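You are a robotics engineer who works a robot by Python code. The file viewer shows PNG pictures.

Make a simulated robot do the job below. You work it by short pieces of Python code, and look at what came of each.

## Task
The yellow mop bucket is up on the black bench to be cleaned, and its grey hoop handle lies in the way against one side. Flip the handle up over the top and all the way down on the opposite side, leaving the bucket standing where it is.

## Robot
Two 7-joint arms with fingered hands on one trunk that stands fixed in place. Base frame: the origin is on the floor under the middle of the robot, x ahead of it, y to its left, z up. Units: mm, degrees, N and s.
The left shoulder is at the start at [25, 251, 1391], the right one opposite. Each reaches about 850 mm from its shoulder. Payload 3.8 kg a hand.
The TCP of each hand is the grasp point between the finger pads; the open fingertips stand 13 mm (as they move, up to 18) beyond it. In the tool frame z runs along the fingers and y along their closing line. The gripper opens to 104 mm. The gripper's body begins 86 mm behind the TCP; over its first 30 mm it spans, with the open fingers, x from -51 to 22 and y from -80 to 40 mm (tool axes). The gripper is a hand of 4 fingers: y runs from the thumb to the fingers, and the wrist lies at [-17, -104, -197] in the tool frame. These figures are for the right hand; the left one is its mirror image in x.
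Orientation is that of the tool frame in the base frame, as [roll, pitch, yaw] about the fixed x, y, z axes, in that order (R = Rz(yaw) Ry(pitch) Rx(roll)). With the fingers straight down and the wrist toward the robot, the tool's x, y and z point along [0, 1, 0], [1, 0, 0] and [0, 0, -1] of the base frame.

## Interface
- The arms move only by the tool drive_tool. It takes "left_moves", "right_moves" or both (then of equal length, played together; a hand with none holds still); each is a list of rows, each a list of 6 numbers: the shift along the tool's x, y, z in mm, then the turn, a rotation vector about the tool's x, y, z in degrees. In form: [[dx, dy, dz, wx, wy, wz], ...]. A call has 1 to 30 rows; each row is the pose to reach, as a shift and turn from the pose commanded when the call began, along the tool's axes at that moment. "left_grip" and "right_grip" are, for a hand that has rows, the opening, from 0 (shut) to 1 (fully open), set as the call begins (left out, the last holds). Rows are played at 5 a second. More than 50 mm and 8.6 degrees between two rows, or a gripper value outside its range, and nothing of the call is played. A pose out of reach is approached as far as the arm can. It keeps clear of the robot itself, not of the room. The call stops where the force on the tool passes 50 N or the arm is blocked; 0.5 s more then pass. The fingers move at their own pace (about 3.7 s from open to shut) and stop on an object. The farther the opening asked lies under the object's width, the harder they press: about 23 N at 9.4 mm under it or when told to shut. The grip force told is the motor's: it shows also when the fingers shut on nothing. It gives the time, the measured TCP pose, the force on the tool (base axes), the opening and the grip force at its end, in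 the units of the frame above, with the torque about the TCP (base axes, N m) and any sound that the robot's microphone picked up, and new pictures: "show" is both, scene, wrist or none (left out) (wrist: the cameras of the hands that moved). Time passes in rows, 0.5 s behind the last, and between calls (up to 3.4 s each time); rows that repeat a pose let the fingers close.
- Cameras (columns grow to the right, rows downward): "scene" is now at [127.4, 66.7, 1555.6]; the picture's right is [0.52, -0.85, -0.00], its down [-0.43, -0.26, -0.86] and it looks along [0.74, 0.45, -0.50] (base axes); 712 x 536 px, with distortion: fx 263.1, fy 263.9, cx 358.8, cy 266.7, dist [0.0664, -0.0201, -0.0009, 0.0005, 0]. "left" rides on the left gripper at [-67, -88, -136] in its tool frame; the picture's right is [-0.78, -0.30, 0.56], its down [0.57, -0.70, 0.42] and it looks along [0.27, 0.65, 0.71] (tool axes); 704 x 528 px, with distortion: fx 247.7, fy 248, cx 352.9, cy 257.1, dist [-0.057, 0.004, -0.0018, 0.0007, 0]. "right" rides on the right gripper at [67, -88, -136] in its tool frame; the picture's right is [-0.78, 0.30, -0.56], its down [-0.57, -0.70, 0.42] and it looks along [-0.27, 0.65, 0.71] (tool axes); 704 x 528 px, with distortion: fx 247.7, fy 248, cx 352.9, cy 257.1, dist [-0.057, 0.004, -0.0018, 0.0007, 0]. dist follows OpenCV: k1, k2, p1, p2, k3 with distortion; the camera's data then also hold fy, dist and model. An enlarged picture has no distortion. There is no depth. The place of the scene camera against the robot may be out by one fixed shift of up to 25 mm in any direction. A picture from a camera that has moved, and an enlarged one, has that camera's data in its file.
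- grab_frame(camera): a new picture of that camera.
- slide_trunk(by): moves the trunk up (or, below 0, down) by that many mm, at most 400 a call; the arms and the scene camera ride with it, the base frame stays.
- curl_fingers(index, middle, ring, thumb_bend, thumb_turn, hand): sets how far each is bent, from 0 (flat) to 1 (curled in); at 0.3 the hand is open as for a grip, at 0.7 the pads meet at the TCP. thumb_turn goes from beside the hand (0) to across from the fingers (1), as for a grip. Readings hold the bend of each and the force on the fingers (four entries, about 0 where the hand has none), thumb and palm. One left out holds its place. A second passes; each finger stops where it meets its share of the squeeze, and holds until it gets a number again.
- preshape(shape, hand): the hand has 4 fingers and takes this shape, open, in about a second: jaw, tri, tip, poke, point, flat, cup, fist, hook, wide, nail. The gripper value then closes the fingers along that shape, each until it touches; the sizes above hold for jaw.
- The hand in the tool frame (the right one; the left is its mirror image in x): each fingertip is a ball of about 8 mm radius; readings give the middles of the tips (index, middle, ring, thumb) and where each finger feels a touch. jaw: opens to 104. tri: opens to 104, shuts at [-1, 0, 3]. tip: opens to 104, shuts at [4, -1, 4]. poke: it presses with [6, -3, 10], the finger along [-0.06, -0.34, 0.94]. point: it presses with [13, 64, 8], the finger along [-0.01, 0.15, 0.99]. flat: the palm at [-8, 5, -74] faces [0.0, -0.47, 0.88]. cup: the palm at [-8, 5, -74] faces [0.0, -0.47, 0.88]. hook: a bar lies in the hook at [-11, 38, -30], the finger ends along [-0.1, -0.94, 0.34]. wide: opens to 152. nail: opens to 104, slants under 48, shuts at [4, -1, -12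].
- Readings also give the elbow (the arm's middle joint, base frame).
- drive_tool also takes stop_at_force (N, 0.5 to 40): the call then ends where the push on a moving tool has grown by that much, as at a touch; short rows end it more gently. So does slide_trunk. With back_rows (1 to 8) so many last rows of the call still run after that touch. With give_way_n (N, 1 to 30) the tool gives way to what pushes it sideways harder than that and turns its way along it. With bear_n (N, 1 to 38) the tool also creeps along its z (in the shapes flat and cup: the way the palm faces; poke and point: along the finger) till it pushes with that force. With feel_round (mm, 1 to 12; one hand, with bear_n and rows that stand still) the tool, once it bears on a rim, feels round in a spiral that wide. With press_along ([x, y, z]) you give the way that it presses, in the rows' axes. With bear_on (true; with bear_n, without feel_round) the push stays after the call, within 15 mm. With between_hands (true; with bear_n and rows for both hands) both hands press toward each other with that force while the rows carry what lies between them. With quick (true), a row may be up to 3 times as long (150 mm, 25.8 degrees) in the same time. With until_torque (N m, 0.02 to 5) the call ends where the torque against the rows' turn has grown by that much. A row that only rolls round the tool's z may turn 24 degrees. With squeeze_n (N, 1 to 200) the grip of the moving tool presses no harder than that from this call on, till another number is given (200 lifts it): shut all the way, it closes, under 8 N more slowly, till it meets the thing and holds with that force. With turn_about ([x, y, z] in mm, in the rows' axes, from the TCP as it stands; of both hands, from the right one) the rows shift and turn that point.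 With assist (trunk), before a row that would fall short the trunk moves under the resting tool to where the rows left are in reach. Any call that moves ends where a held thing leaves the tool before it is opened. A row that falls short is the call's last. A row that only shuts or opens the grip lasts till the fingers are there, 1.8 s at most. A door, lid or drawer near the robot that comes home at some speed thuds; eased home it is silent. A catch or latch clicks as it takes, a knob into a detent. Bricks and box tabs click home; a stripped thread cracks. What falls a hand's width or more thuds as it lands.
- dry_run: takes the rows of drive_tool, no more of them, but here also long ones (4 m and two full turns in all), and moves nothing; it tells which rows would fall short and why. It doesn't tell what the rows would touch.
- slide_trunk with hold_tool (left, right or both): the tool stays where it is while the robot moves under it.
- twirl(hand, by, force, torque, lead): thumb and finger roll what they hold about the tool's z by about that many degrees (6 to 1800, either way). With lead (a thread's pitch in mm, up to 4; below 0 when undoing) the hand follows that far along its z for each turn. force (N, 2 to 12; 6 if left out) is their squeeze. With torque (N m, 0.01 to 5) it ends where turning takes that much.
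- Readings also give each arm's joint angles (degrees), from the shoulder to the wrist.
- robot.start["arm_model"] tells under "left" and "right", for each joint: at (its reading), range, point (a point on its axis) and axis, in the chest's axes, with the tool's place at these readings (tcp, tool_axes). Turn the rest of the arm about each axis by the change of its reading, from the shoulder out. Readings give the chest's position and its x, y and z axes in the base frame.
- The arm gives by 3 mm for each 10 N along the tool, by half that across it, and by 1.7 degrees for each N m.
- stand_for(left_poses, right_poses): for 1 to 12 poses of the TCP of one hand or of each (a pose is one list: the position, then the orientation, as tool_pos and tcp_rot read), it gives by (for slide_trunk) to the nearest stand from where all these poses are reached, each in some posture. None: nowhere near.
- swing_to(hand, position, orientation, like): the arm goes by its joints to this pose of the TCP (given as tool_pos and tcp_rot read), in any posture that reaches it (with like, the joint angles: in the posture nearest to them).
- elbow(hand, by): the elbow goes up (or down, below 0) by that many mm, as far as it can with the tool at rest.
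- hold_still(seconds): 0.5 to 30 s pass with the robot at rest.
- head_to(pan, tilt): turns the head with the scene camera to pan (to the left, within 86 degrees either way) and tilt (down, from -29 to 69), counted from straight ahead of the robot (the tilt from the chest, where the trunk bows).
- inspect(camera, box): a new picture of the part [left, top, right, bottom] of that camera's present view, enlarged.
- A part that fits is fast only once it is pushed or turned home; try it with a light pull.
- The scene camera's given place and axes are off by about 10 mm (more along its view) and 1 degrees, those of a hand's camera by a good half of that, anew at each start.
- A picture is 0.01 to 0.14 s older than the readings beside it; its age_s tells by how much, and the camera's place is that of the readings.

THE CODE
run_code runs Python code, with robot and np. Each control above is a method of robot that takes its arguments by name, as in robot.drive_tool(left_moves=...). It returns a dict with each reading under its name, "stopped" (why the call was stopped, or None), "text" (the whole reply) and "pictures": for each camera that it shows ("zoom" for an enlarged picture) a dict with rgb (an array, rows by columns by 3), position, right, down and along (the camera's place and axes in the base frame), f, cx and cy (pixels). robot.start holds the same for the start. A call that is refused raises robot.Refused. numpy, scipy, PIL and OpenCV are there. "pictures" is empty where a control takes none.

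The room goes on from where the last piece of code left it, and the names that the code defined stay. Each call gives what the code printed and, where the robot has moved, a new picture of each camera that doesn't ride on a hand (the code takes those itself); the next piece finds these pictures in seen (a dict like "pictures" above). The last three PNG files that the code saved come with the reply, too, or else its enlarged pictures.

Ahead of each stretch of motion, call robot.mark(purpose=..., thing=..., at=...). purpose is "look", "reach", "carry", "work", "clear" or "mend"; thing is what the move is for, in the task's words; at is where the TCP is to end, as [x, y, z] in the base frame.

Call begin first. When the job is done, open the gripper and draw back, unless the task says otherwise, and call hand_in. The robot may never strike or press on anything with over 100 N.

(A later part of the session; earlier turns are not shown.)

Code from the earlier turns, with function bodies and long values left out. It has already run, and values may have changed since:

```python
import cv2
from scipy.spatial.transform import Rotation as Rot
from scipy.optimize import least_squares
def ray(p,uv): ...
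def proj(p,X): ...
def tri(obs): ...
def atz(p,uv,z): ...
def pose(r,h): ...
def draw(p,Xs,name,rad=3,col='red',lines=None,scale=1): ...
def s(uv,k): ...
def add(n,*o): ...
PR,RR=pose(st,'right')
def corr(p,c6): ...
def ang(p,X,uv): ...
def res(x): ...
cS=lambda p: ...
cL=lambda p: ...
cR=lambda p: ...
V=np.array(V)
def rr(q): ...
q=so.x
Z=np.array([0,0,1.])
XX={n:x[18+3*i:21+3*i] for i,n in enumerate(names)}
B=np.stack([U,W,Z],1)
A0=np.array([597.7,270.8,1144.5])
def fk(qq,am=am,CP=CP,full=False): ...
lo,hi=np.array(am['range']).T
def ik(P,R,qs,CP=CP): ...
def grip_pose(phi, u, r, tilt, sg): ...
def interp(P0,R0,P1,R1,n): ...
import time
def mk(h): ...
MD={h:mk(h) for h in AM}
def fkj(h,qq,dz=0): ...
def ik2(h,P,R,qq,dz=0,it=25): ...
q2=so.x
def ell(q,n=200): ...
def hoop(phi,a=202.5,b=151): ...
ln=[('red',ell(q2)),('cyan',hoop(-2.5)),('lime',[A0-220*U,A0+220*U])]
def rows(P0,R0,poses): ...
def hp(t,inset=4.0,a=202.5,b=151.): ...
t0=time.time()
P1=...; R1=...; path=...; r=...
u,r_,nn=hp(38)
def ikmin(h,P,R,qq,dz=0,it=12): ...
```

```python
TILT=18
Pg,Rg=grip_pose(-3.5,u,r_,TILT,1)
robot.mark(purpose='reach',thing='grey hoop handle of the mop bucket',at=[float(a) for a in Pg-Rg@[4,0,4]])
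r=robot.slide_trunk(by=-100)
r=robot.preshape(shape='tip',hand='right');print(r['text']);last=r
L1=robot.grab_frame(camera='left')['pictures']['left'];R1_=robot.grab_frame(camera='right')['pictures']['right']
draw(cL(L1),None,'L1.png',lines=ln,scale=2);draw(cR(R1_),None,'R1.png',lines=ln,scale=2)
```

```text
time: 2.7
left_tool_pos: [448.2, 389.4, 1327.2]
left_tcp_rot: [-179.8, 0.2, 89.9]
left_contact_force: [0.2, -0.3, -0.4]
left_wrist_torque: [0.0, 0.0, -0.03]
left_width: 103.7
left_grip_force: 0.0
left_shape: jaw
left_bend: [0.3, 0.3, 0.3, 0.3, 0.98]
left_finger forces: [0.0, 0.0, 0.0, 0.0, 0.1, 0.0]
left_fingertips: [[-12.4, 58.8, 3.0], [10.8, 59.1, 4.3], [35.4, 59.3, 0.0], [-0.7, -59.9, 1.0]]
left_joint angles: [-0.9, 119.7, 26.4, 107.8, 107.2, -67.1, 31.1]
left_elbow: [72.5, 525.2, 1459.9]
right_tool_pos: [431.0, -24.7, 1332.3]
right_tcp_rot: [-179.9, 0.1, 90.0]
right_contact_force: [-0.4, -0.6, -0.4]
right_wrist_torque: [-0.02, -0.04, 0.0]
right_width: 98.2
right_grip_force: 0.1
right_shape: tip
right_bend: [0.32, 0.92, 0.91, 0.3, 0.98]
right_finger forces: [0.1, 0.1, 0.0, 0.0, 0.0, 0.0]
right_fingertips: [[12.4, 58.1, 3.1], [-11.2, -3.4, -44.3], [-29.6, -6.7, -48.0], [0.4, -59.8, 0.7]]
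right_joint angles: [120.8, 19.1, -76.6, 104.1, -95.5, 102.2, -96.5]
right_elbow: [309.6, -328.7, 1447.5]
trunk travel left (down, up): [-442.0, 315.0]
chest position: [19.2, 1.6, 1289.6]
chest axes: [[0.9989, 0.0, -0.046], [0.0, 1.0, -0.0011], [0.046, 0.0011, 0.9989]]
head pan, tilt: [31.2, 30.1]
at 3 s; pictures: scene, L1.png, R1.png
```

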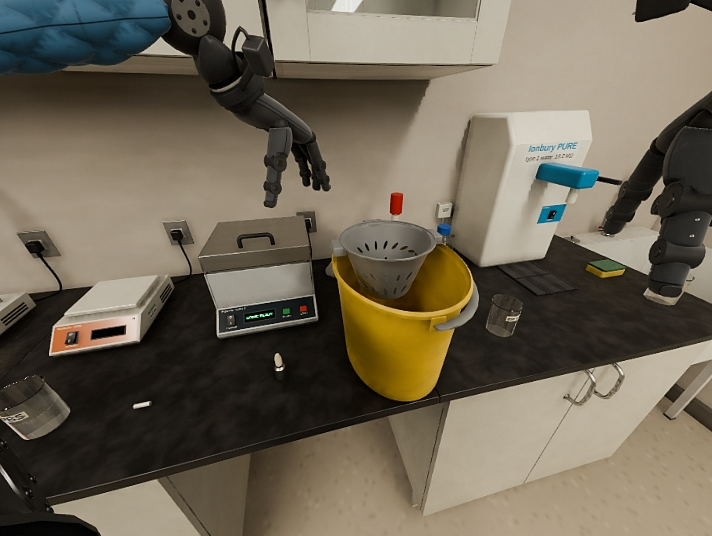

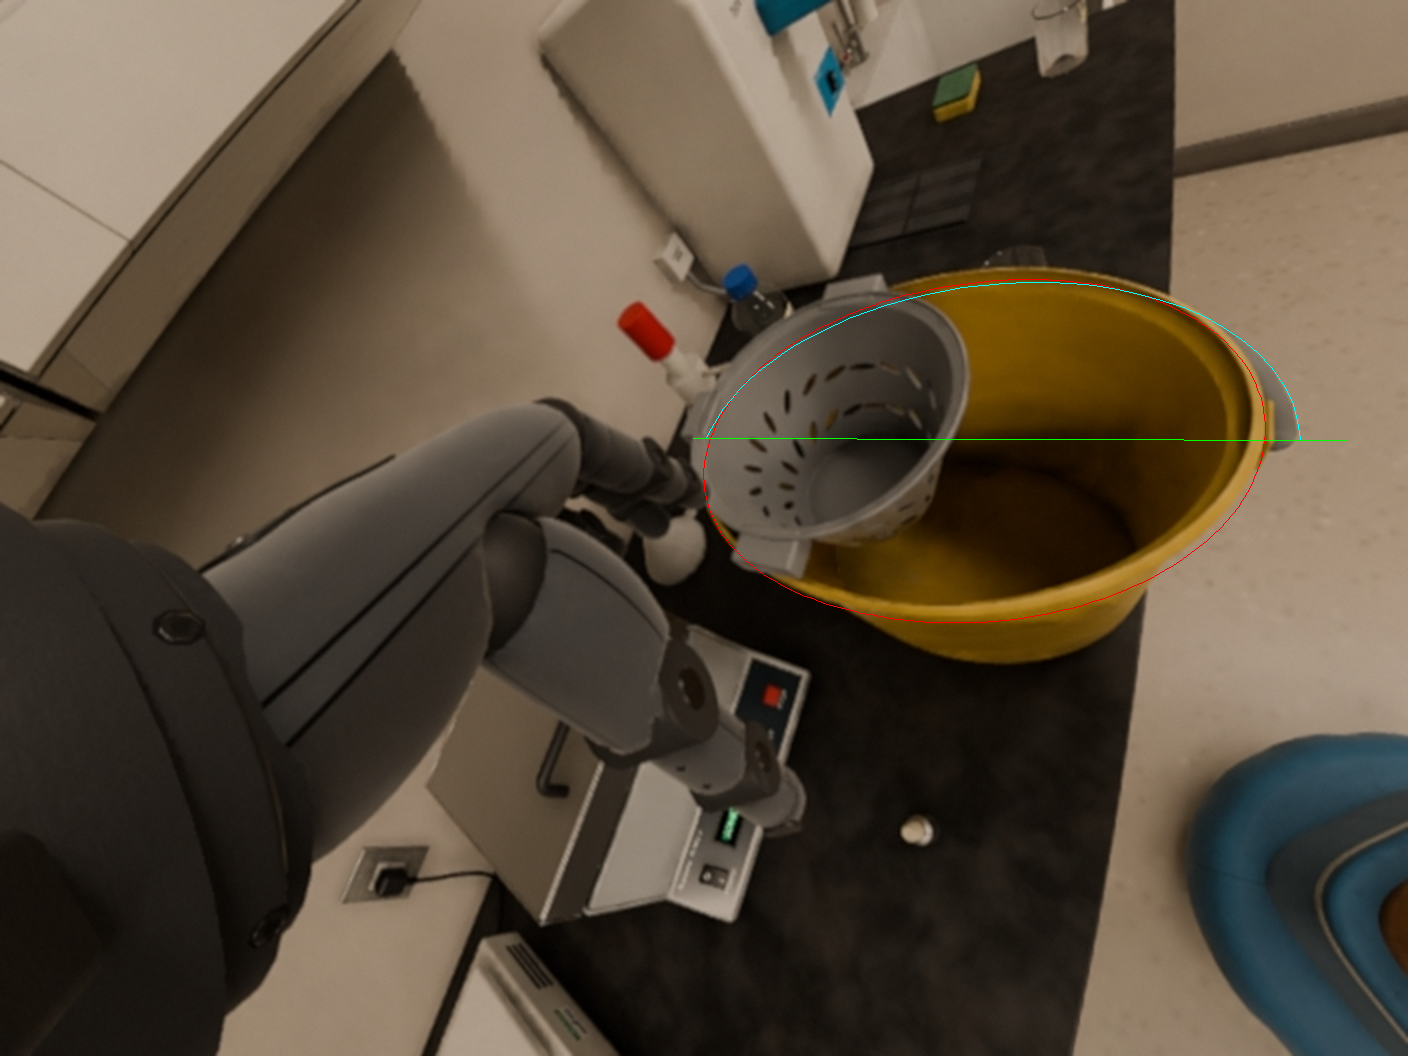

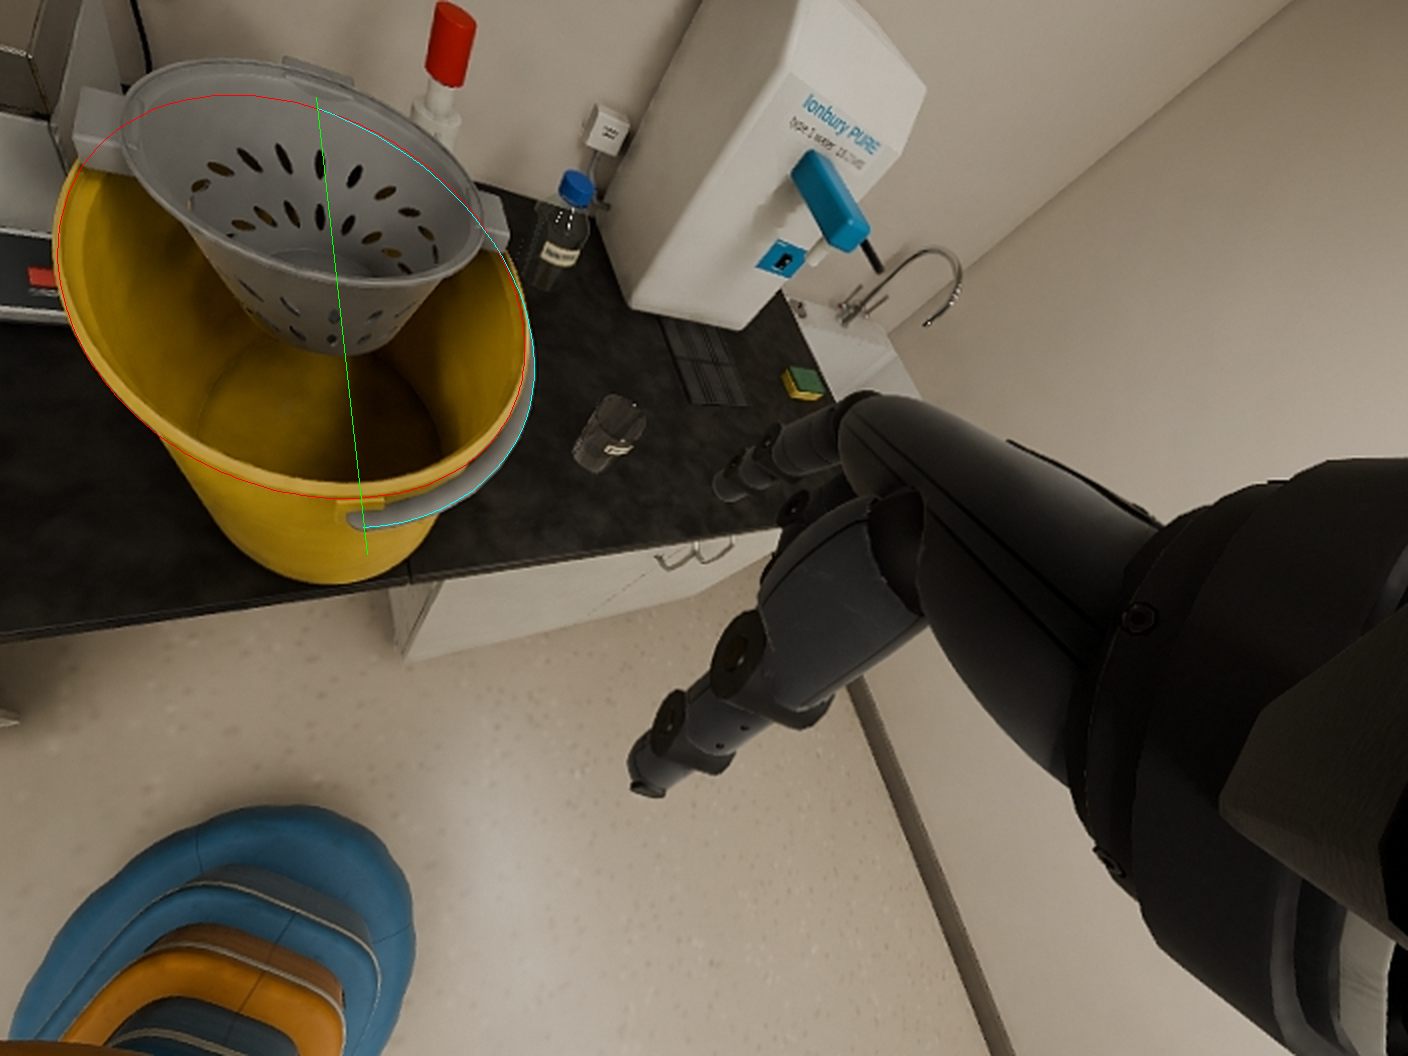

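```python
CP=np.array(last['chest position']);CA=np.array(last['chest axes']).T
OFF=np.array([4,-1,4.])
def tcp_pose(phi,uu=None,rr_=None,tilt=None):
    P,R=grip_pose(phi,u if uu is None else uu,r_ if rr_ is None else rr_,TILT if tilt is None else tilt,1);return P-R@OFF,R
Pg,Rg=tcp_pose(-3.5);Ppre=Pg-80*Rg[:,2]
qpre,e,Pj=ikmin('right',Ppre,Rg,np.array([18,-4,-18,90,-45,35,60.]));print(qpre,e,Pj[3],Ppre)
qq=qpre
for P,R in interp(Ppre,Rg,Pg,Rg,4)+[tcp_pose(f) for f in np.linspace(-3,186,22)]:
    qq,e,Pj=ikmin('right',P,R,qq)
print(qq,e)
qn=np.array(last['right_joint angles'])
for a in np.linspace(0,1,11):
    p,R,Pj,_=fkj('right',qn+(qpre-qn)*a)
    print(round(a,1),'tcp',(p-A0)@B,'idx',(p+R@[12,58,3]-A0)@B,'wr',(Pj[5]-A0)@B,'z',(R[:,2]@B).round(1))
```

```text
[ 19.7   2.8 -19.7  87.9 -39.3  43.6  70.6] 4.898108710339695e-13 [ 157.9 -256.6  989.9] [ 516.3   19.5 1138.2]
[  99.5  -20.5 -104.7   97.1 -141.    82.3   99.4] 5.684341886080802e-14
0.0 tcp [-330.5  -88.9  188.8] idx [-281.1 -121.6  185.7] wr [-415.8  -26.8  385.4] z [-0.  0. -1.]
0.1 tcp [-306.5  -36.4  156.8] idx [-261.4  -71.7  141.5] wr [-396.3  -46.1  361. ] z [ 0.1  0.4 -0.9]
0.2 tcp [-289.1   10.   143.3] idx [-251.3  -22.8  111.5] wr [-378.8  -67.7  332.3] z [ 0.1  0.7 -0.7]
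0.3 tcp [-274.6   42.7  143.6] idx [-247.6   20.4   95.8] wr [-363.7  -91.1  298.5] z [ 0.2  0.9 -0.4]
0.4 tcp [-260.3   57.2  150.3] idx [-247.    53.7   92.6] wr [-351.9 -115.3  258.4] z [ 0.4  0.9 -0. ]
0.5 tcp [-245.7   53.   155.1] idx [-246.9   73.    99.3] wr [-344.2 -139.2  211.3] z [0.5 0.8 0.2]
0.6 tcp [-231.8   33.   151. ] idx [-245.    74.6  110.9] wr [-342.1 -161.   156.9] z [0.7 0.6 0.3]
0.7 tcp [-220.9    1.4  133.8] idx [-240.6   55.8  120.8] wr [-346.9 -178.9   95.6] z [0.9 0.4 0.3]
0.8 tcp [-216.   -37.   101.7] idx [-234.7   16.1  120.4] wr [-360.1 -190.9   28.4] z [0.9 0.3 0.2]
0.9 tcp [-219.9  -78.4   54.8] idx [-231.2  -41.9  100.1] wr [-383.2 -195.1  -42.8] z [1.  0.3 0.1]
1.0 tcp [-235.5 -119.7   -6.3] idx [-236.3 -110.9   52.3] wr [-417.2 -189.9 -115.2] z [1.  0.3 0. ]
at 3 s; pictures: none, as the robot has not moved
```

```python
eul=lambda R:[float(a) for a in Rot.from_matrix(R).as_euler('xyz',degrees=True)]
r=robot.swing_to(hand='right',position=[float(a) for a in Ppre],orientation=eul(Rg),like=[float(a) for a in qpre]);last=r
def show(r): print('stopped',r['stopped']);print('\n'.join(l for l in r['text'].split('\n') if not l.startswith('left')))
show(r);print(Ppre,eul(Rg))
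R2=robot.grab_frame(camera='right')['pictures']['right']
draw(cR(R2),[grip_pose(-3.5,u,r_,0,1)[0]],'R2.png',lines=ln,scale=2)
```

```text
Traceback (most recent call last):
  File "code21", line 3, in <module>
    r=robot.swing_to(hand='right',position=[float(a) for a in Ppre],orientation=eul(Rg),like=[float(a) for a in qpre]);last=r
Refused: it found no way there; nothing moved
at 3 s; pictures: scene
```

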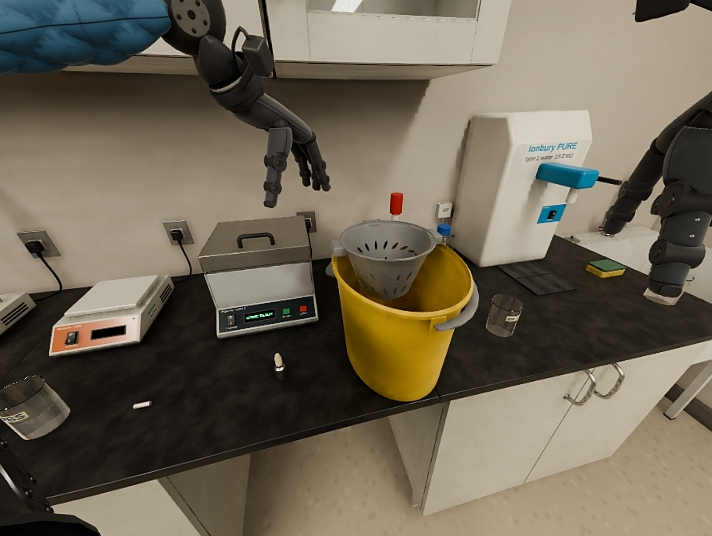

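```python
def show(r): print('stopped',r['stopped']);print('\n'.join(l for l in r['text'].split('\n') if not l.startswith('left')))
Pc,Rc=pose(last,'right')
def reach_path(ky,kp,n=18,bulge=np.zeros(3)):
    yaw=45.1+TILT;out=[]
    Rend=Rot.from_euler('z',yaw,degrees=True).as_matrix()@Rot.from_euler('y',-90,degrees=True).as_matrix()@Rc
    rv=Rot.from_matrix(Rend.T@Rg).as_rotvec()
    for a in np.linspace(0,1,n+1)[1:]:
        ay=a+ky*a*(1-a);ap=a+kp*a*(1-a)
        R=Rot.from_euler('z',yaw*ay,degrees=True).as_matrix()@Rot.from_euler('y',-90*ap,degrees=True).as_matrix()@Rc@Rot.from_rotvec(rv*a).as_matrix()
        out.append((Pc+(Ppre-Pc)*a+bulge*4*a*(1-a),R))
    return out
for ky,kp in((0,0),(0.8,-0.4),(1.5,-0.6)):
    pa=reach_path(ky,kp,10);qq=qn;print(ky,kp)
    for i,(P,R) in enumerate(reach_path(ky,kp,30)):
        qq,e,Pj=ikmin('right',P,R,qq)
        if i%5==4: print('  ',qq.round(),round(e,1),Pj[3].round())
    print(robot.dry_run(right_moves=rows(Pc,Rc,pa+[tcp_pose(f) for f in np.linspace(-3,186,20)]))['text'].split('\n')[0])
```

```text
0 0
   [ 117.   24.  -81.  119. -113.   92.  -96.] 0.0 [ 313. -356. 1419.]
   [ 110.   31.  -87.  131. -138.   81.  -93.] 0.0 [ 315. -389. 1377.]
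   [  69.   33.  -64.  136. -163.   72. -115.] 32.3 [ 303. -405. 1190.]
   [  24.   12.  -28.  129. -160.   41. -171.] 0.0 [ 175. -305. 1002.]
   [  28.   26.  -42.  113. -148.   -2. -171.] 0.0 [ 184. -376. 1030.]
   [  47.   29.  -72.   88. -134.  -46. -168.] 0.0 [ 250. -384. 1087.]
right hand would fall short: row 5, 6, 7, 8, 9, 10, 11, 12, 13, 14, 15, 16, 17, 18 (row 5: joint 5 at its end (1 is at the shoulder); short by 7.0 mm and 4.0 degrees; another posture of the arm reaches the last pose; with assist the robot looks for a place from which the rows are in reach)
0.8 -0.4
   [ 114.   26.  -78.  115. -108.   88. -106.] 0.0 [ 315. -365. 1408.]
   [ 105.   34.  -79.  125. -124.   71. -112.] 0.0 [ 311. -408. 1357.]
   [  92.   42.  -80.  129. -146.   50. -114.] 0.0 [ 294. -445. 1290.]
   [  61.   43.  -63.  124. -163.   27. -126.] 0.0 [ 260. -449. 1166.]
   [  39.   34.  -51.  111. -163.   -3. -143.] 0.0 [ 218. -413. 1076.]
   [  34.   23.  -51.   88. -163.  -38. -149.] 0.0 [ 212. -354. 1038.]
every row is in reach
1.5 -0.6
   [ 112.   27.  -76.  113. -105.   85. -114.] 0.0 [ 316. -371. 1399.]
   [ 102.   35.  -75.  120. -114.   65. -129.] 0.0 [ 310. -414. 1343.]
   [  89.   43.  -75.  122. -122.   41. -140.] 0.0 [ 292. -449. 1281.]
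   [  73.   46.  -74.  118. -133.   15. -146.] 0.0 [ 271. -461. 1217.]
   [  53.   40.  -66.  107. -143.  -11. -152.] 0.0 [ 248. -437. 1131.]
   [  41.   27.  -61.   88. -147.  -42. -160.] 0.0 [ 231. -373. 1062.]
every row is in reach
at 3 s; pictures: scene
```

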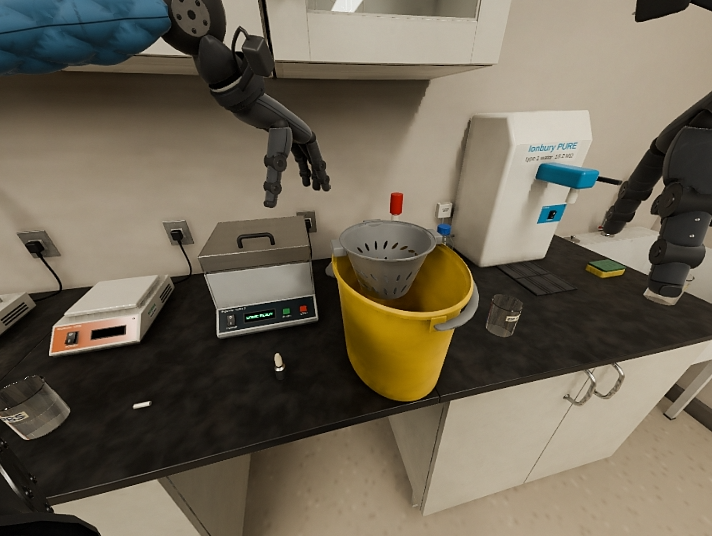

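```python
def swivel(Pj):
    S=Pj[1];Wr=Pj[5];n=(Wr-S)/np.linalg.norm(Wr-S);d=-Z-n*(-Z@n);d/=np.linalg.norm(d);o=np.cross(d,n);e=Pj[3]-S
    return np.degrees(np.arctan2(e@o,e@d))
def iksw(P,R,sw,qs):
    def f(qq):
        p,r,Pj,_=fkj('right',qq);return np.concatenate([p-P,cv2.Rodrigues(R@r.T)[0].ravel()*250,[(swivel(Pj)-sw+180)%360-180]])
    so=least_squares(f,qs);return so.x,np.linalg.norm(so.fun)
wrap=lambda a:(a+180)%360-180
qs=qpre
for f in (-3,30,60,90,120,150,186):
    P,R=tcp_pose(f);qs,_=iksw(P,R,0,qs);qq=qs;print('phi',f)
    for sw in range(-30,181,30):
        qq,e=iksw(P,R,sw,qq);a=wrap(qq);b=a.copy();b[4]+=180;b[5]*=-1;b[6]+=180;b=wrap(b)
        print('   ',sw,a.round(),round(np.minimum(a-lo,hi-a).min()),b[4:].round(),round(np.minimum(b-lo,hi-b).min()),round(e))
```

```text
phi -3
    -30 [ 25. -26.   6.  73. -76.  62.  77.] -3 [ 104.  -62. -103.] -3 0
    0 [ 27.  -9. -18.  73. -45.  46.  66.] 14 [ 135.  -46. -114.] 14 0
    30 [ 36.   6. -43.  73.  -3.  39.  41.] 29 [ 177.  -39. -139.] -13 0
    60 [ 50.  15. -70.  73.  41.  45.  15.] 38 [-139.  -45. -165.] 7 0
    90 [  68.   17. -100.   73.   72.   60.    2.] 40 [-108.  -60. -178.] -6 0
    120 [  84.   10. -128.   73.   97.   78.    1.] 19 [ -83.  -78. -179.] -7 0
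    150 [  95.   -4. -154.   73.  120.   96.    6.] -7 [ -60.  -96. -174.] -7 0
    180 [  99.  -20. -178.   73.  147.  109.   19.] -31 [ -33. -109. -161.] -31 0
phi 30
    -30 [  34.  -28.    9.   82. -100.   77.   76.] -5 [  80.  -77. -104.] -5 0
    0 [ 35.  -9. -14.  82. -78.  56.  75.] 14 [ 102.  -56. -105.] 14 0
    30 [ 43.   8. -37.  82. -47.  38.  63.] 31 [ 133.  -38. -117.] 31 0
    60 [ 58.  20. -64.  82.   3.  30.  29.] 43 [-177.  -30. -151.] -13 0
    90 [ 78.  23. -95.  82.  52.  40.  -3.] 46 [-128.  -40.  177.] -5 0
    120 [  97.   17. -125.   82.   81.   59.  -14.] 22 [-99. -59. 166.] 6 0
    150 [ 110.    3. -151.   82.  103.   79.  -13.] -4 [-77. -79. 167.] -4 0
    180 [ 116.  -15. -174.   82.  125.   98.   -5.] -27 [-55. -98. 175.] -27 0
phi 60
    -30 [  40.  -33.    6.   92. -121.   90.   69.] -10 [  59.  -90. -111.] -10 0
    0 [  41.  -12.  -15.   92. -103.   69.   78.] 11 [  77.  -69. -102.] 11 0
    30 [ 50.   6. -36.  92. -83.  47.  79.] 29 [  97.  -47. -101.] 29 0
    60 [ 66.  20. -62.  92. -51.  26.  65.] 43 [ 129.  -26. -115.] 35 0
    90 [ 88.  25. -92.  92.  22.  20.   8.] 48 [-158.  -20. -172.] 0 0
    120 [ 109.   18. -122.   92.   71.   37.  -24.] 25 [-109.  -37.  156.] 16 0
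    150 [ 124.    4. -147.   92.   94.   59.  -28.] 0 [-86. -59. 152.] 0 0
    180 [ 132.  -15. -168.   92.  112.   80.  -23.] -21 [-68. -80. 157.] -21 0
phi 90
    -30 [  40.  -41.   -2.  100. -146.  101.   56.] -18 [  34. -101. -124.] -18 0
    0 [  45.  -20.  -20.  100. -126.   84.   73.] 3 [  54.  -84. -107.] 3 0
    30 [  56.   -0.  -39.  100. -111.   63.   85.] 23 [ 69. -63. -95.] 23 0
    60 [ 73.  14. -61. 100. -97.  40.  92.] 37 [ 83. -40. -88.] 37 0
    90 [ 95.  20. -88. 100. -75.  17.  89.] 43 [105. -17. -91.] 43 0
    120 [ 117.   15. -116.  100.   60.   11.  -29.] 31 [-120.  -11.  151.] 21 0
    150 [ 135.    2. -139.  100.   92.   34.  -44.] 8 [-88. -34. 136.] 8 0
    180 [ 147.  -17. -158.  100.  107.   57.  -38.] -11 [-73. -57. 142.] -11 0
phi 120
    -30 [  31.  -50.  -17.  104. -175.  103.   36.] -27 [   5. -103. -144.] -27 0
    0 [  43.  -29.  -30.  104. -153.   96.   59.] -6 [  27.  -96. -121.] -6 0
    30 [  57.  -11.  -45.  104. -135.   82.   79.] 12 [  45.  -82. -101.] 12 0
    60 [  76.    3.  -63.  104. -122.   63.   95.] 26 [ 58. -63. -85.] 26 0
    90 [  97.    9.  -85.  104. -114.   41.  109.] 32 [ 66. -41. -71.] 32 0
    120 [ 120.    6. -108.  104. -113.   19.  129.] 29 [ 67. -19. -51.] 29 0
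    150 [ 140.   -4. -128.  104.  136.    8. -102.] 19 [-44.  -8.  78.] 19 0
    180 [ 156.  -21. -144.  104.  112.   29.  -59.] 2 [-68. -29. 121.] 2 0
phi 150
    -30 [ 12. -52. -39. 103. 158.  93.  16.] -29 [ -22.  -93. -164.] -29 0
    0 [ 33. -35. -44. 103. 178.  98.  40.] -14 [  -2.  -98. -140.] -12 0
    30 [  52.  -20.  -55.  103. -161.   95.   64.] 3 [  19.  -95. -116.] 3 0
    60 [  73.  -10.  -70.  103. -144.   84.   85.] 13 [ 36. -84. -95.] 13 0
    90 [  95.   -5.  -87.  103. -131.   67.  104.] 18 [ 49. -67. -76.] 18 0
    120 [ 118.   -7. -104.  103. -123.   47.  121.] 16 [ 57. -47. -59.] 16 0
    150 [ 139.  -16. -120.  103. -122.   27.  143.] 7 [ 58. -27. -37.] 7 0
    180 [ 159.  -29. -132.  103. -169.   10. -150.] -6 [ 11. -10.  30.] -6 0
phi 186
    -30 [ -3. -44. -53.  97. 131.  72.   4.] -21 [ -49.  -72. -176.] -21 0
    0 [ 20. -32. -60.  97. 147.  87.  22.] -9 [ -33.  -87. -158.] -9 0
    30 [ 42. -23. -70.  97. 167.  96.  43.] -3 [ -13.  -96. -137.] 0 0
    60 [  64.  -18.  -83.   97. -171.   97.   67.] -7 [   9.  -97. -113.] 5 0
    90 [  87.  -18.  -97.   97. -151.   90.   89.] 5 [ 29. -90. -91.] 5 0
    120 [ 109.  -23. -110.   97. -134.   75.  107.] 0 [ 46. -75. -73.] 0 0
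    150 [ 131.  -33. -121.   97. -121.   57.  123.] -10 [ 59. -57. -57.] -10 0
    180 [ 154.  -45. -127.   97. -112.   36.  137.] -22 [ 68. -36. -43.] -22 0
at 3 s; pictures: none, as the robot has not moved
```

```python
HO=np.vstack([hoop(-3),ell(q2),ell(q)])
for ky,kp,bu in((1.5,-1,(0,0,0)),(2.2,-1,(0,0,0)),(1.8,-1,(20,-30,0)),(2.2,-0.8,(20,-30,0)),(1.8,-1,(30,-50,0))):
    bu=np.array(bu,float);qq=qn;print(ky,kp,bu);dm=1e9
    for i,(P,R) in enumerate(reach_path(ky,kp,30,bu)):
        qq,e,Pj=ikmin('right',P,R,qq)
        dm=min(dm,*[np.linalg.norm(HO-(P+R@t_),axis=1).min() for t_ in ([12,58,3],[0,-60,1],[67,-88,-136])])
        if i%5==4: print('  ',qq.round(),round(e,1),Pj[3].round(),round(swivel(Pj)))
    print(dm,robot.dry_run(right_moves=rows(Pc,Rc,reach_path(ky,kp,12,bu)+[tcp_pose(f) for f in np.linspace(-3,186,18)]))['text'].split('\n')[0])
```

```text
1.5 -1 [0. 0. 0.]
   [ 113.   25.  -75.  109. -100.   88. -118.] 0.0 [ 319. -361. 1401.] 90
   [ 103.   31.  -74.  114. -105.   72. -134.] 0.0 [ 319. -395. 1353.] 85
   [  92.   38.  -73.  117. -111.   51. -147.] 0.0 [ 306. -429. 1294.] 80
   [  77.   44.  -72.  117. -119.   25. -157.] 0.0 [ 281. -453. 1230.] 77
   [  60.   42.  -72.  109. -127.   -7. -164.] 0.0 [ 259. -447. 1160.] 74
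   [  47.   29.  -71.   88. -136.  -46. -167.] 0.0 [ 248. -384. 1085.] 66
89.73637754025103 every row is in reach
2.2 -1 [0. 0. 0.]
   [ 111.   26.  -74.  108.  -99.   85. -125.] 0.0 [ 319. -367. 1393.] 88
   [ 100.   32.  -71.  111.  -99.   68. -148.] 0.0 [ 319. -400. 1338.] 81
   [  88.   38.  -68.  111.  -96.   50. -169.] 0.0 [ 307. -427. 1277.] 75
   [  74.   49.  -69.  111.  -92.   22. -171.] 102.2 [ 265. -479. 1280.] 89
   [ 103.   36. -127.  104.  -96.  -43. -171.] 0.2 [ 310. -420. 1322.] 118
   [  51.   30.  -77.   88. -129.  -49. -171.] 0.0 [ 259. -388. 1100.] 72
89.73637754025103 right hand would fall short: row 7, 8, 9, 10 (row 7: joint 7 at its end (1 is at the shoulder); short by 8.0 mm and 5.0 degrees; another posture of the arm reaches the last pose; with assist the robot looks for a place from which the rows are in reach)
1.8 -1 [ 20. -30.   0.]
   [ 111.   28.  -74.  108.  -99.   86. -124.] 0.0 [ 316. -377. 1393.] 88
   [ 101.   36.  -72.  111. -101.   69. -146.] 0.0 [ 310. -415. 1339.] 81
   [  88.   42.  -69.  112.  -99.   49. -165.] 0.0 [ 295. -445. 1282.] 76
   [  76.   51.  -71.  112.  -95.   21. -171.] 70.1 [ 255. -489. 1287.] 91
   [  91.   43. -110.  105. -104.  -31. -171.] 0.0 [ 290. -451. 1271.] 103
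   [  51.   30.  -77.   88. -129.  -49. -171.] 0.0 [ 259. -388. 1100.] 72
89.73637754025103 every row is in reach
2.2 -0.8 [ 20. -30.   0.]
   [ 110.   30.  -74.  110. -101.   83. -126.] 0.0 [ 313. -386. 1386.] 87
   [  98.   38.  -70.  112.  -99.   63. -152.] 0.0 [ 305. -428. 1326.] 79
   [  81.   43.  -62.  110.  -93.   47. -171.] 33.4 [ 283. -460. 1288.] 80
   [  39.   44.  -29.  108.  -92.   37. -171.] 206.7 [ 210. -494. 1166.] 68
   [  72.   44.  -86.  101. -138.  -24. -145.] 0.0 [ 274. -452. 1203.] 86
   [  47.   29.  -72.   88. -135.  -46. -168.] 0.0 [ 250. -384. 1087.] 67
89.73637754025103 right hand would fall short: row 6, 7, 8, 9, 10 (row 6: joint 7 at its end (1 is at the shoulder); short by 6.0 mm and 3.0 degrees; another posture of the arm reaches the last pose; with assist the robot looks for a place from which the rows are in reach)
1.8 -1 [ 30. -50.   0.]
   [ 111.   30.  -74.  108.  -99.   85. -125.] 0.0 [ 313. -385. 1390.] 87
   [ 100.   38.  -71.  110.  -99.   68. -149.] 0.0 [ 304. -426. 1335.] 80
   [  88.   44.  -69.  110.  -95.   49. -170.] 0.0 [ 287. -455. 1280.] 76
   [  59.   50.  -50.  109.  -93.   30. -171.] 119.2 [ 238. -497. 1233.] 79
   [  81.   46.  -98.  104. -118.  -25. -161.] 0.0 [ 277. -461. 1239.] 94
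   [  51.   30.  -77.   88. -129.  -49. -171.] 0.0 [ 259. -388. 1100.] 72
89.73637754025103 right hand would fall short: row 7, 8 (row 7: joint 7 at its end (1 is at the shoulder); short by 6.0 mm and 4.0 degrees; another posture of the arm reaches the last pose; with assist the robot looks for a place from which the rows are in reach)
at 3 s; pictures: scene
```

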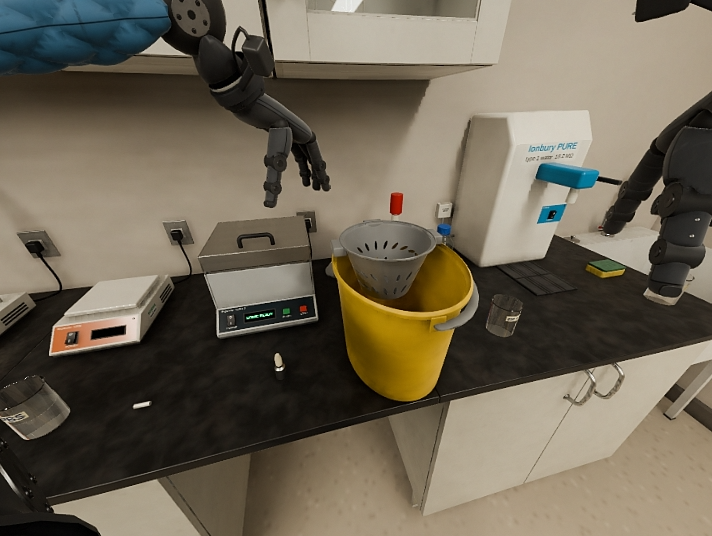

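```python
a7=MD['right']['T'].T@MD['right']['ax'][6];w7=MD['right']['T'].T@(MD['right']['p'][5]-MD['right']['tcp']);print(a7.round(2).tolist(),w7)
def spin(P,R,d):
    Wp=P+R@w7;R2=R@Rot.from_rotvec(a7*np.radians(d)).as_matrix();return Wp-R2@w7,R2
base=reach_path(1.2,-0.7,8)
for fe in (-3,60,120,150,186):
    roll=[tcp_pose(f) for f in np.linspace(-3,fe,1+int((fe+3)/18))]
    for sg in(-1,1):
        pa=base+roll;n0=len(pa);pa=pa+[spin(*roll[-1],sg*20*k) for k in range(1,11)]
        print(fe,sg,n0,robot.dry_run(right_moves=rows(Pc,Rc,pa))['text'].split('\n')[0][:190])
```

```text
[0.0, 0.6, 0.8] [ -16.7 -104.4 -196.6]
-3 -1 9 right hand would fall short: row 11, 12, 13, 14, 15, 16, 17, 18 (row 11: joint 5, 7 at its end (1 is at the shoulder); short by 10.0 mm and 20.0 degrees; another posture of the arm reaches t
-3 1 9 right hand would fall short: row 19 (row 19: joint 3, 5 at its end (1 is at the shoulder); short by 9.0 mm and 223.0 degrees; another posture of the arm reaches the last pose; with assist th
60 -1 12 right hand would fall short: row 13, 14, 15, 16 (row 13: joint 5, 7 at its end (1 is at the shoulder); short by 7.0 mm and 15.0 degrees; another posture of the arm reaches the last pose; wit
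60 1 12 every row is in reach
120 -1 15 right hand would fall short: row 16, 17 (row 16: joint 5, 7 at its end (1 is at the shoulder); short by 7.0 mm and 15.0 degrees; another posture of the arm reaches the last pose; with assist
120 1 15 every row is in reach
150 -1 17 every row is in reach
150 1 17 every row is in reach
186 -1 19 every row is in reach
186 1 19 right hand would fall short: row 21, 22, 23 (row 21: joint 2 at its end (1 is at the shoulder); short by 5.0 mm and 137.0 degrees; another posture of the arm reaches the last pose; with assi
at 3 s; pictures: scene
```

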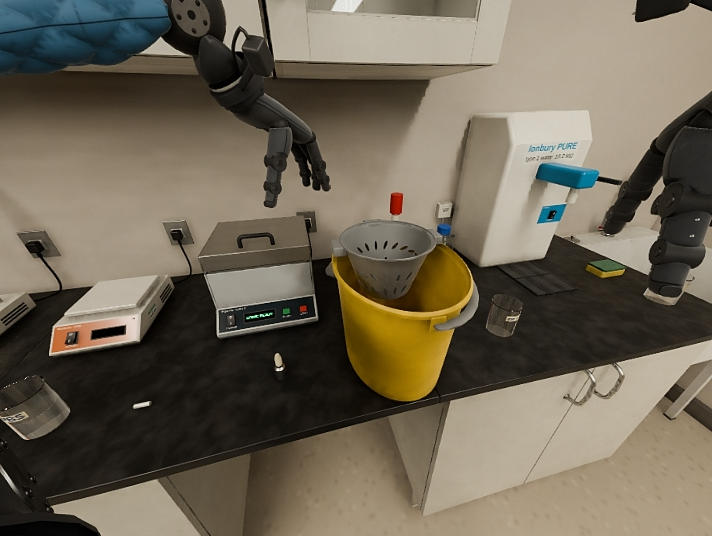

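```python
qend,_=iksw(Ppre,Rg,35,qpre);print(qend)
N=10
def cost(xx):
    Q=np.vstack([qn,xx.reshape(-1,7),qend]);Fk=[fkj('right',a) for a in Q]
    Pp=np.array([f[0] for f in Fk]);rot=np.array([np.degrees(cv2.Rodrigues(Fk[i+1][1]@Fk[i][1].T)[0].ravel()) for i in range(N)])
    return np.concatenate([np.diff(Q,axis=0).ravel(),0.7*np.diff(Pp,axis=0).ravel(),1.5*rot.ravel(),2*np.diff(Q,2,axis=0).ravel()])
so=least_squares(cost,np.linspace(qn,qend,N+1)[1:-1].ravel());Q=np.vstack([qn,so.x.reshape(-1,7),qend])
from scipy.interpolate import CubicSpline
sp=CubicSpline(np.linspace(0,1,N+1),Q)
p0,r0,_,_=fkj('right',qn);dP=Pc-p0;dR=Rot.from_matrix(r0.T@Rc).as_rotvec()
aa=np.linspace(0,1,31)[1:];aa=aa-0.5*np.sin(2*np.pi*aa)/(2*np.pi)
APP=[]
for a in aa:
    p,R,Pj,_=fkj('right',sp(a));APP.append((p+dP*(1-a),Rot.from_matrix(R).as_matrix()@Rot.from_rotvec(dR*(1-a)).as_matrix()))
APP[-1]=(Ppre,Rg)
qq=qn;pp=(Pc,Rc)
for i,(P,R) in enumerate(APP):
    qq,e,Pj=ikmin('right',P,R,qq)
    dm=min(np.linalg.norm(HO-(P+R@t_),axis=1).min() for t_ in ([12,58,3],[0,-60,1],[67,-88,-136],[-51,40,-60]))
    if i%2==1: print(i,((P-A0)@B).round(),(R[:,2]@B).round(1),qq.round(),round(swivel(Pj)),'clr',round(dm),'step',round(np.linalg.norm(P-pp[0])),round(np.degrees(Rot.from_matrix(pp[1].T@R).magnitude()),1),Pj[5].round())
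    pp=(P,R)
base=APP[2::3]
for fe in (-3,90,186):
    roll=[tcp_pose(f) for f in np.linspace(-3,fe,1+int((fe+3)/18))]
    for sg in(-1,1):
        pa=base+roll;n0=len(pa);pa=pa+[spin(*roll[-1],sg*20*k) for k in range(1,4)]
        print(fe,sg,n0,robot.dry_run(right_moves=rows(Pc,Rc,pa))['text'].split('\n')[0][:190])
```

```text
[ 28.2  17.4 -40.1  88.   -1.5  37.1  44.3]
1 [-326.  -90.  179.] [-0.   0.1 -1. ] [119.  19. -76. 100. -92. 103. -92.] 95 clr 201 step 4 5.0 [ 348.  -46. 1530.]
3 [-325.  -88.  170.] [-0.   0.3 -1. ] [116.  19. -75.  97. -87. 103. -87.] 92 clr 192 step 5 6.0 [ 373.  -54. 1528.]
5 [-324.  -87.  158.] [-0.   0.5 -0.9] [113.  19. -75.  92. -81. 104. -79.] 88 clr 182 step 6 7.6 [ 406.  -65. 1520.]
7 [-322.  -85.  145.] [ 0.   0.7 -0.7] [109.  20. -74.  87. -73. 104. -71.] 84 clr 170 step 7 9.6 [ 446.  -83. 1502.]
9 [-318.  -83.  129.] [ 0.1  0.8 -0.5] [103.  21. -73.  81. -63. 103. -60.] 80 clr 157 step 8 11.5 [ 491. -108. 1467.]
11 [-312.  -82.  112.] [ 0.2  0.9 -0.3] [ 96.  23. -72.  77. -52. 100. -48.] 76 clr 147 step 9 13.1 [ 532. -137. 1411.]
13 [-303.  -82.   95.] [ 0.4  0.9 -0. ] [ 87.  24. -72.  73. -39.  96. -35.] 74 clr 139 step 10 14.0 [ 559. -165. 1337.]
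15 [-293.  -85.   77.] [0.6 0.8 0.2] [ 78.  26. -71.  72. -26.  90. -22.] 73 clr 132 step 10 14.1 [ 566. -184. 1256.]
17 [-281.  -89.   61.] [0.7 0.6 0.2] [ 69.  27. -70.  73. -13.  82. -11.] 71 clr 112 step 10 13.4 [ 554. -193. 1180.]
19 [-269.  -95.   45.] [0.8 0.5 0.2] [ 62.  28. -70.  76.  -2.  73.  -2.] 70 clr 92 step 10 12.0 [ 531. -192. 1122.]
21 [-259. -101.   31.] [0.9 0.4 0.2] [ 56.  28. -69.  79.   9.  65.   6.] 68 clr 84 step 9 10.2 [ 505. -186. 1082.]
23 [-250. -107.   19.] [0.9 0.3 0.1] [ 51.  28. -67.  82.  17.  57.  11.] 66 clr 85 step 8 8.2 [ 482. -178. 1057.]
25 [-244. -112.    9.] [0.9 0.3 0.1] [ 47.  28. -66.  84.  24.  51.  15.] 63 clr 88 step 6 6.4 [ 464. -170. 1043.]
27 [-239. -116.    1.] [0.9 0.3 0. ] [ 44.  28. -65.  86.  30.  46.  17.] 61 clr 92 step 5 5.2 [ 449. -164. 1034.]
29 [-235. -120.   -6.] [1.  0.3 0. ] [ 42.  27. -63.  88.  35.  42.  19.] 59 clr 90 step 4 4.6 [ 438. -159. 1029.]
-3 -1 11 right hand would fall short: row 7, 8, 9, 10, 11, 12, 13, 14 (row 7: joint 5 at its end (1 is at the shoulder); short by 10.0 mm and 107.0 degrees; another posture of the arm reaches the las
-3 1 11 right hand would fall short: row 7, 8, 9, 10, 11, 12, 13, 14 (row 7: joint 5 at its end (1 is at the shoulder); short by 10.0 mm and 107.0 degrees; another posture of the arm reaches the las
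90 -1 16 right hand would fall short: row 7, 8, 9, 10, 11, 12, 13, 14, 15, 16, 17, 18, 19 (row 7: joint 5 at its end (1 is at the shoulder); short by 10.0 mm and 107.0 degrees; another posture of the
90 1 16 right hand would fall short: row 7, 8, 9, 10, 11, 12, 13, 14, 15, 16, 17 (row 7: joint 5 at its end (1 is at the shoulder); short by 10.0 mm and 107.0 degrees; another posture of the arm rea
186 -1 21 right hand would fall short: row 7, 8, 9, 10, 11, 12, 13, 14, 15, 16, 17 (row 7: joint 5 at its end (1 is at the shoulder); short by 10.0 mm and 107.0 degrees; another posture of the arm rea
186 1 21 right hand would fall short: row 7, 8, 9, 10, 11, 12, 13, 14, 15, 16, 17, 23, 24 (row 7: joint 5 at its end (1 is at the shoulder); short by 10.0 mm and 107.0 degrees; another posture of the
at 3 s; pictures: scene
```

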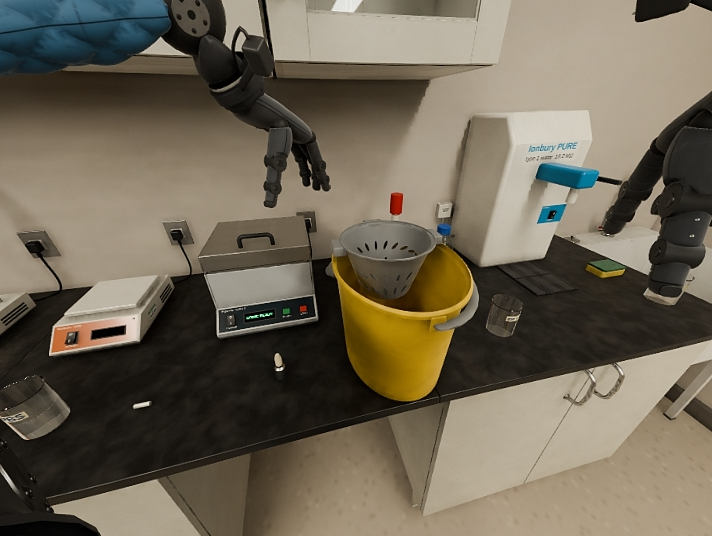

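```python
def rows(P0,R0,poses):
    out=[];prev=np.zeros(3)
    for P,R in poses:
        v=np.degrees(Rot.from_matrix(R0.T@R).as_rotvec());n=np.linalg.norm(v)
        if n>1e-6: v=min([v*(1+k*360/n) for k in(-1,0,1)],key=lambda c:np.linalg.norm(c-prev))
        prev=v;out.append([*map(float,R0.T@(P-P0)),*map(float,v)])
    return out
for fe in (-3,90,186):
    roll=[tcp_pose(f) for f in np.linspace(-3,fe,1+int((fe+3)/18))]
    for sg in(-1,1):
        pa=base+roll;n0=len(pa);pa=pa+[spin(*roll[-1],sg*20*k) for k in range(1,4)]
        print(fe,sg,n0,robot.dry_run(right_moves=rows(Pc,Rc,pa))['text'].split('\n')[0][:190])
print(np.array(rows(Pc,Rc,pa)).round())
print(robot.dry_run(right_moves=rows(Pc,Rc,APP))['text'])
```

```text
-3 -1 11 every row is in reach
-3 1 11 every row is in reach
90 -1 16 every row is in reach
90 1 16 every row is in reach
186 -1 21 every row is in reach
186 1 21 every row is in reach
[[   2.   -0.   13.   10.    7.    9.]
 [   5.   -1.   29.   24.   15.   21.]
 [  10.    0.   50.   45.   23.   39.]
 [  17.    5.   75.   74.   28.   63.]
 [  26.   15.  102.  107.   26.   88.]
 [  34.   32.  127.  141.    9.  110.]
 [  40.   50.  150.  169.  -22.  124.]
 [  43.   66.  169.  186.  -59.  127.]
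 [  44.   78.  183.  192.  -94.  121.]
 [  45.   86.  194.  192. -125.  112.]
 [ 116.  122.  191.  192. -124.  113.]
 [ 119.  119.  160.  189.  -83.  141.]
 [ 128.  109.  132.  179.  -42.  160.]
 [ 144.   94.  110.  163.   -5.  170.]
 [ 163.   74.   96.  143.   27.  172.]
 [ 185.   52.   92.  122.   53.  169.]
 [ 207.   30.   99.  100.   74.  162.]
 [ 226.   11.  114.   79.   90.  151.]
 [ 240.   -3.  138.   59.  101.  138.]
 [ 248.  -11.  167.   40.  109.  123.]
 [ 250.  -12.  198.   22.  113.  107.]
 [ 237.  -11.  204.   28.  123.  123.]
 [ 227.  -13.  212.   36.  133.  140.]
 [ 220.  -18.  222.   45.  140.  158.]]
every row is in reach
right fingertips at the last pose, as now bent (base frame): [[509.0, 25.0, 1198.0], [505.0, -25.0, 1135.0], [520.0, -37.0, 1130.0], [513.0, 23.0, 1080.0]]
at 3 s; pictures: scene
```

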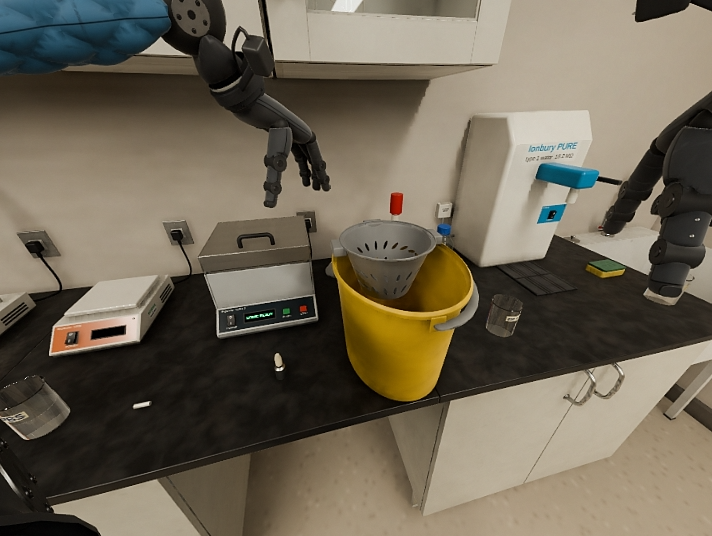

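```python
ss=lambda a:(lambda c:c*c*(3-2*c))(np.clip(a,0,1))
APP2=[(P+45*Rg[:,2]*ss(((i+1)/30-0.45)/0.55),R) for i,(P,R) in enumerate(APP)]
assert 'every row' in robot.dry_run(right_moves=rows(Pc,Rc,APP2))['text']
r=robot.drive_tool(right_moves=rows(Pc,Rc,APP2),right_grip=0.19,quick=True);last=r;show(r)
CMD=APP2[-1];print(CMD[0],eul(CMD[1]))
R2=robot.grab_frame(camera='right')['pictures']['right']
def tips(r):
    P,R=pose(r,'right');return P+np.array(r['right_fingertips'])[[0,3]]@R.T
draw(cR(R2),[grip_pose(-3.5,u,r_,0,1)[0],*tips(r)],'R2.png',lines=ln,scale=2)
```

```text
stopped None
time: 9.7
right_tool_pos: [532.9, 59.8, 1141.6]
right_tcp_rot: [88.8, -3.3, 153.2]
right_contact_force: [0.1, 0.9, -0.8]
right_wrist_torque: [-0.01, 0.0, 0.03]
right_width: 17.9
right_grip_force: 0.1
right_shape: tip
right_bend: [0.63, 0.93, 0.95, 0.63, 1.0]
right_finger forces: [0.1, 0.0, 0.0, 0.0, 0.1, 0.1]
right_fingertips: [[7.7, 17.5, 4.6], [-11.1, -2.7, -46.0], [-30.1, -7.2, -54.5], [-0.1, -17.3, 3.1]]
right_joint angles: [44.6, 20.8, -64.7, 81.9, 35.6, 41.9, 17.3]
right_elbow: [250.6, -339.0, 1067.9]
right joints allow a turn about the tool's z of: [50.0, -180.0]
trunk travel left (down, up): [-442.0, 315.0]
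chest position: [19.2, 1.3, 1290.0]
chest axes: [[0.999, 0.0, -0.0458], [0.0, 1.0, -0.001], [0.0458, 0.001, 0.999]]
head pan, tilt: [31.2, 30.1]
[ 536.6   59.7 1139. ] [88.91722212405533, -3.3284998560636994, 153.13146084373165]
at 10 s; pictures: scene, R2.png
```

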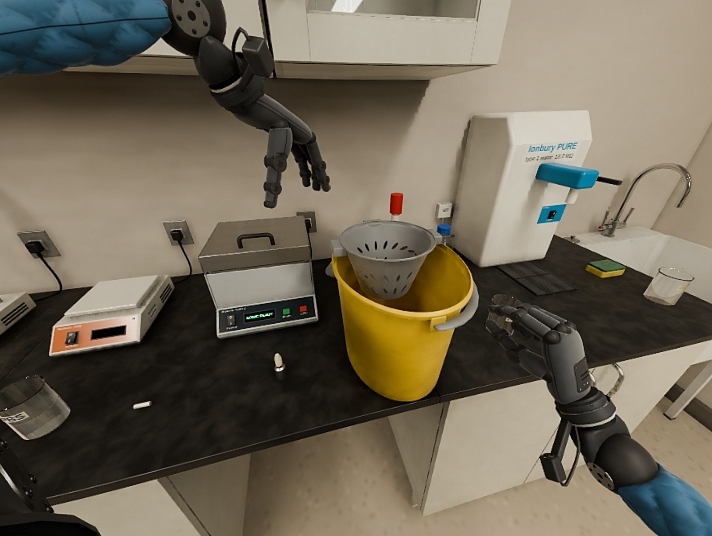

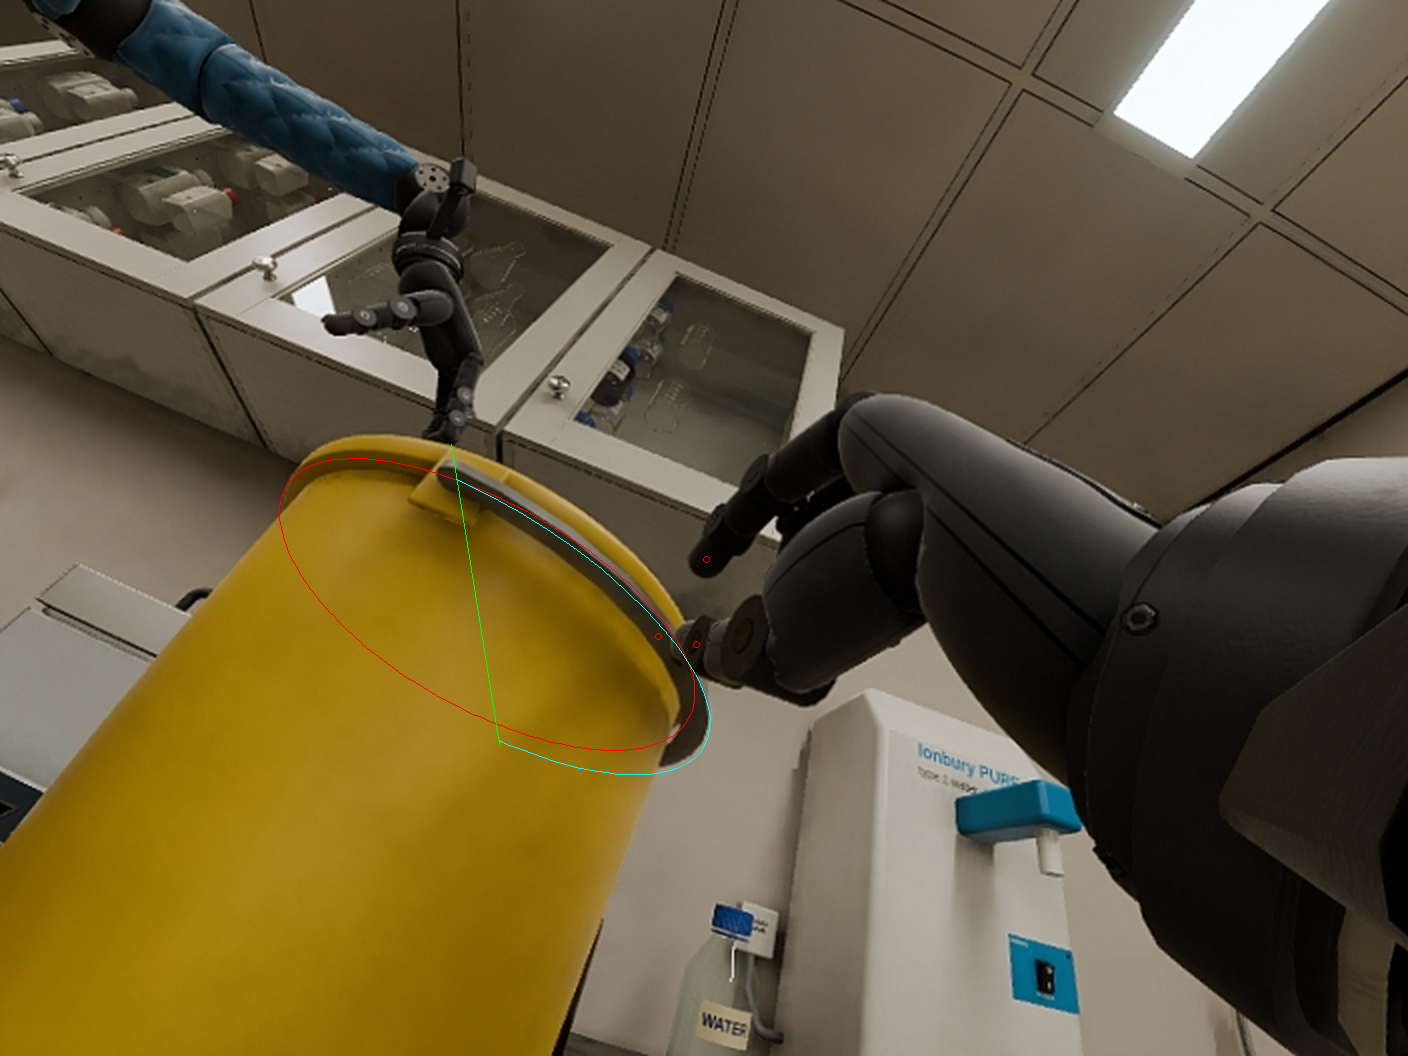

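```python
cR1=robot.inspect(camera='right',box=[190,205,400,400])['pictures']['zoom']
cS1=robot.inspect(camera='scene',box=[420,265,560,370])['pictures']['zoom']
cR2=robot.inspect(camera='right',box=[195,210,295,285])['pictures']['zoom']
draw(cR(cR1),[*V,*tips(last),XX['padL'],XX['padR']],'c1.png',scale=2)
draw(cS(cS1),[*V,*tips(last),XX['padL'],XX['padR']],'c2.png',scale=2)
draw(cR(cR2),[*V,XX['padL'],XX['padR'],[454.7,144.7,1130.8]],'c3.png',scale=2)
```

```text
at 10 s; pictures: c1.png, c2.png, c3.png
```

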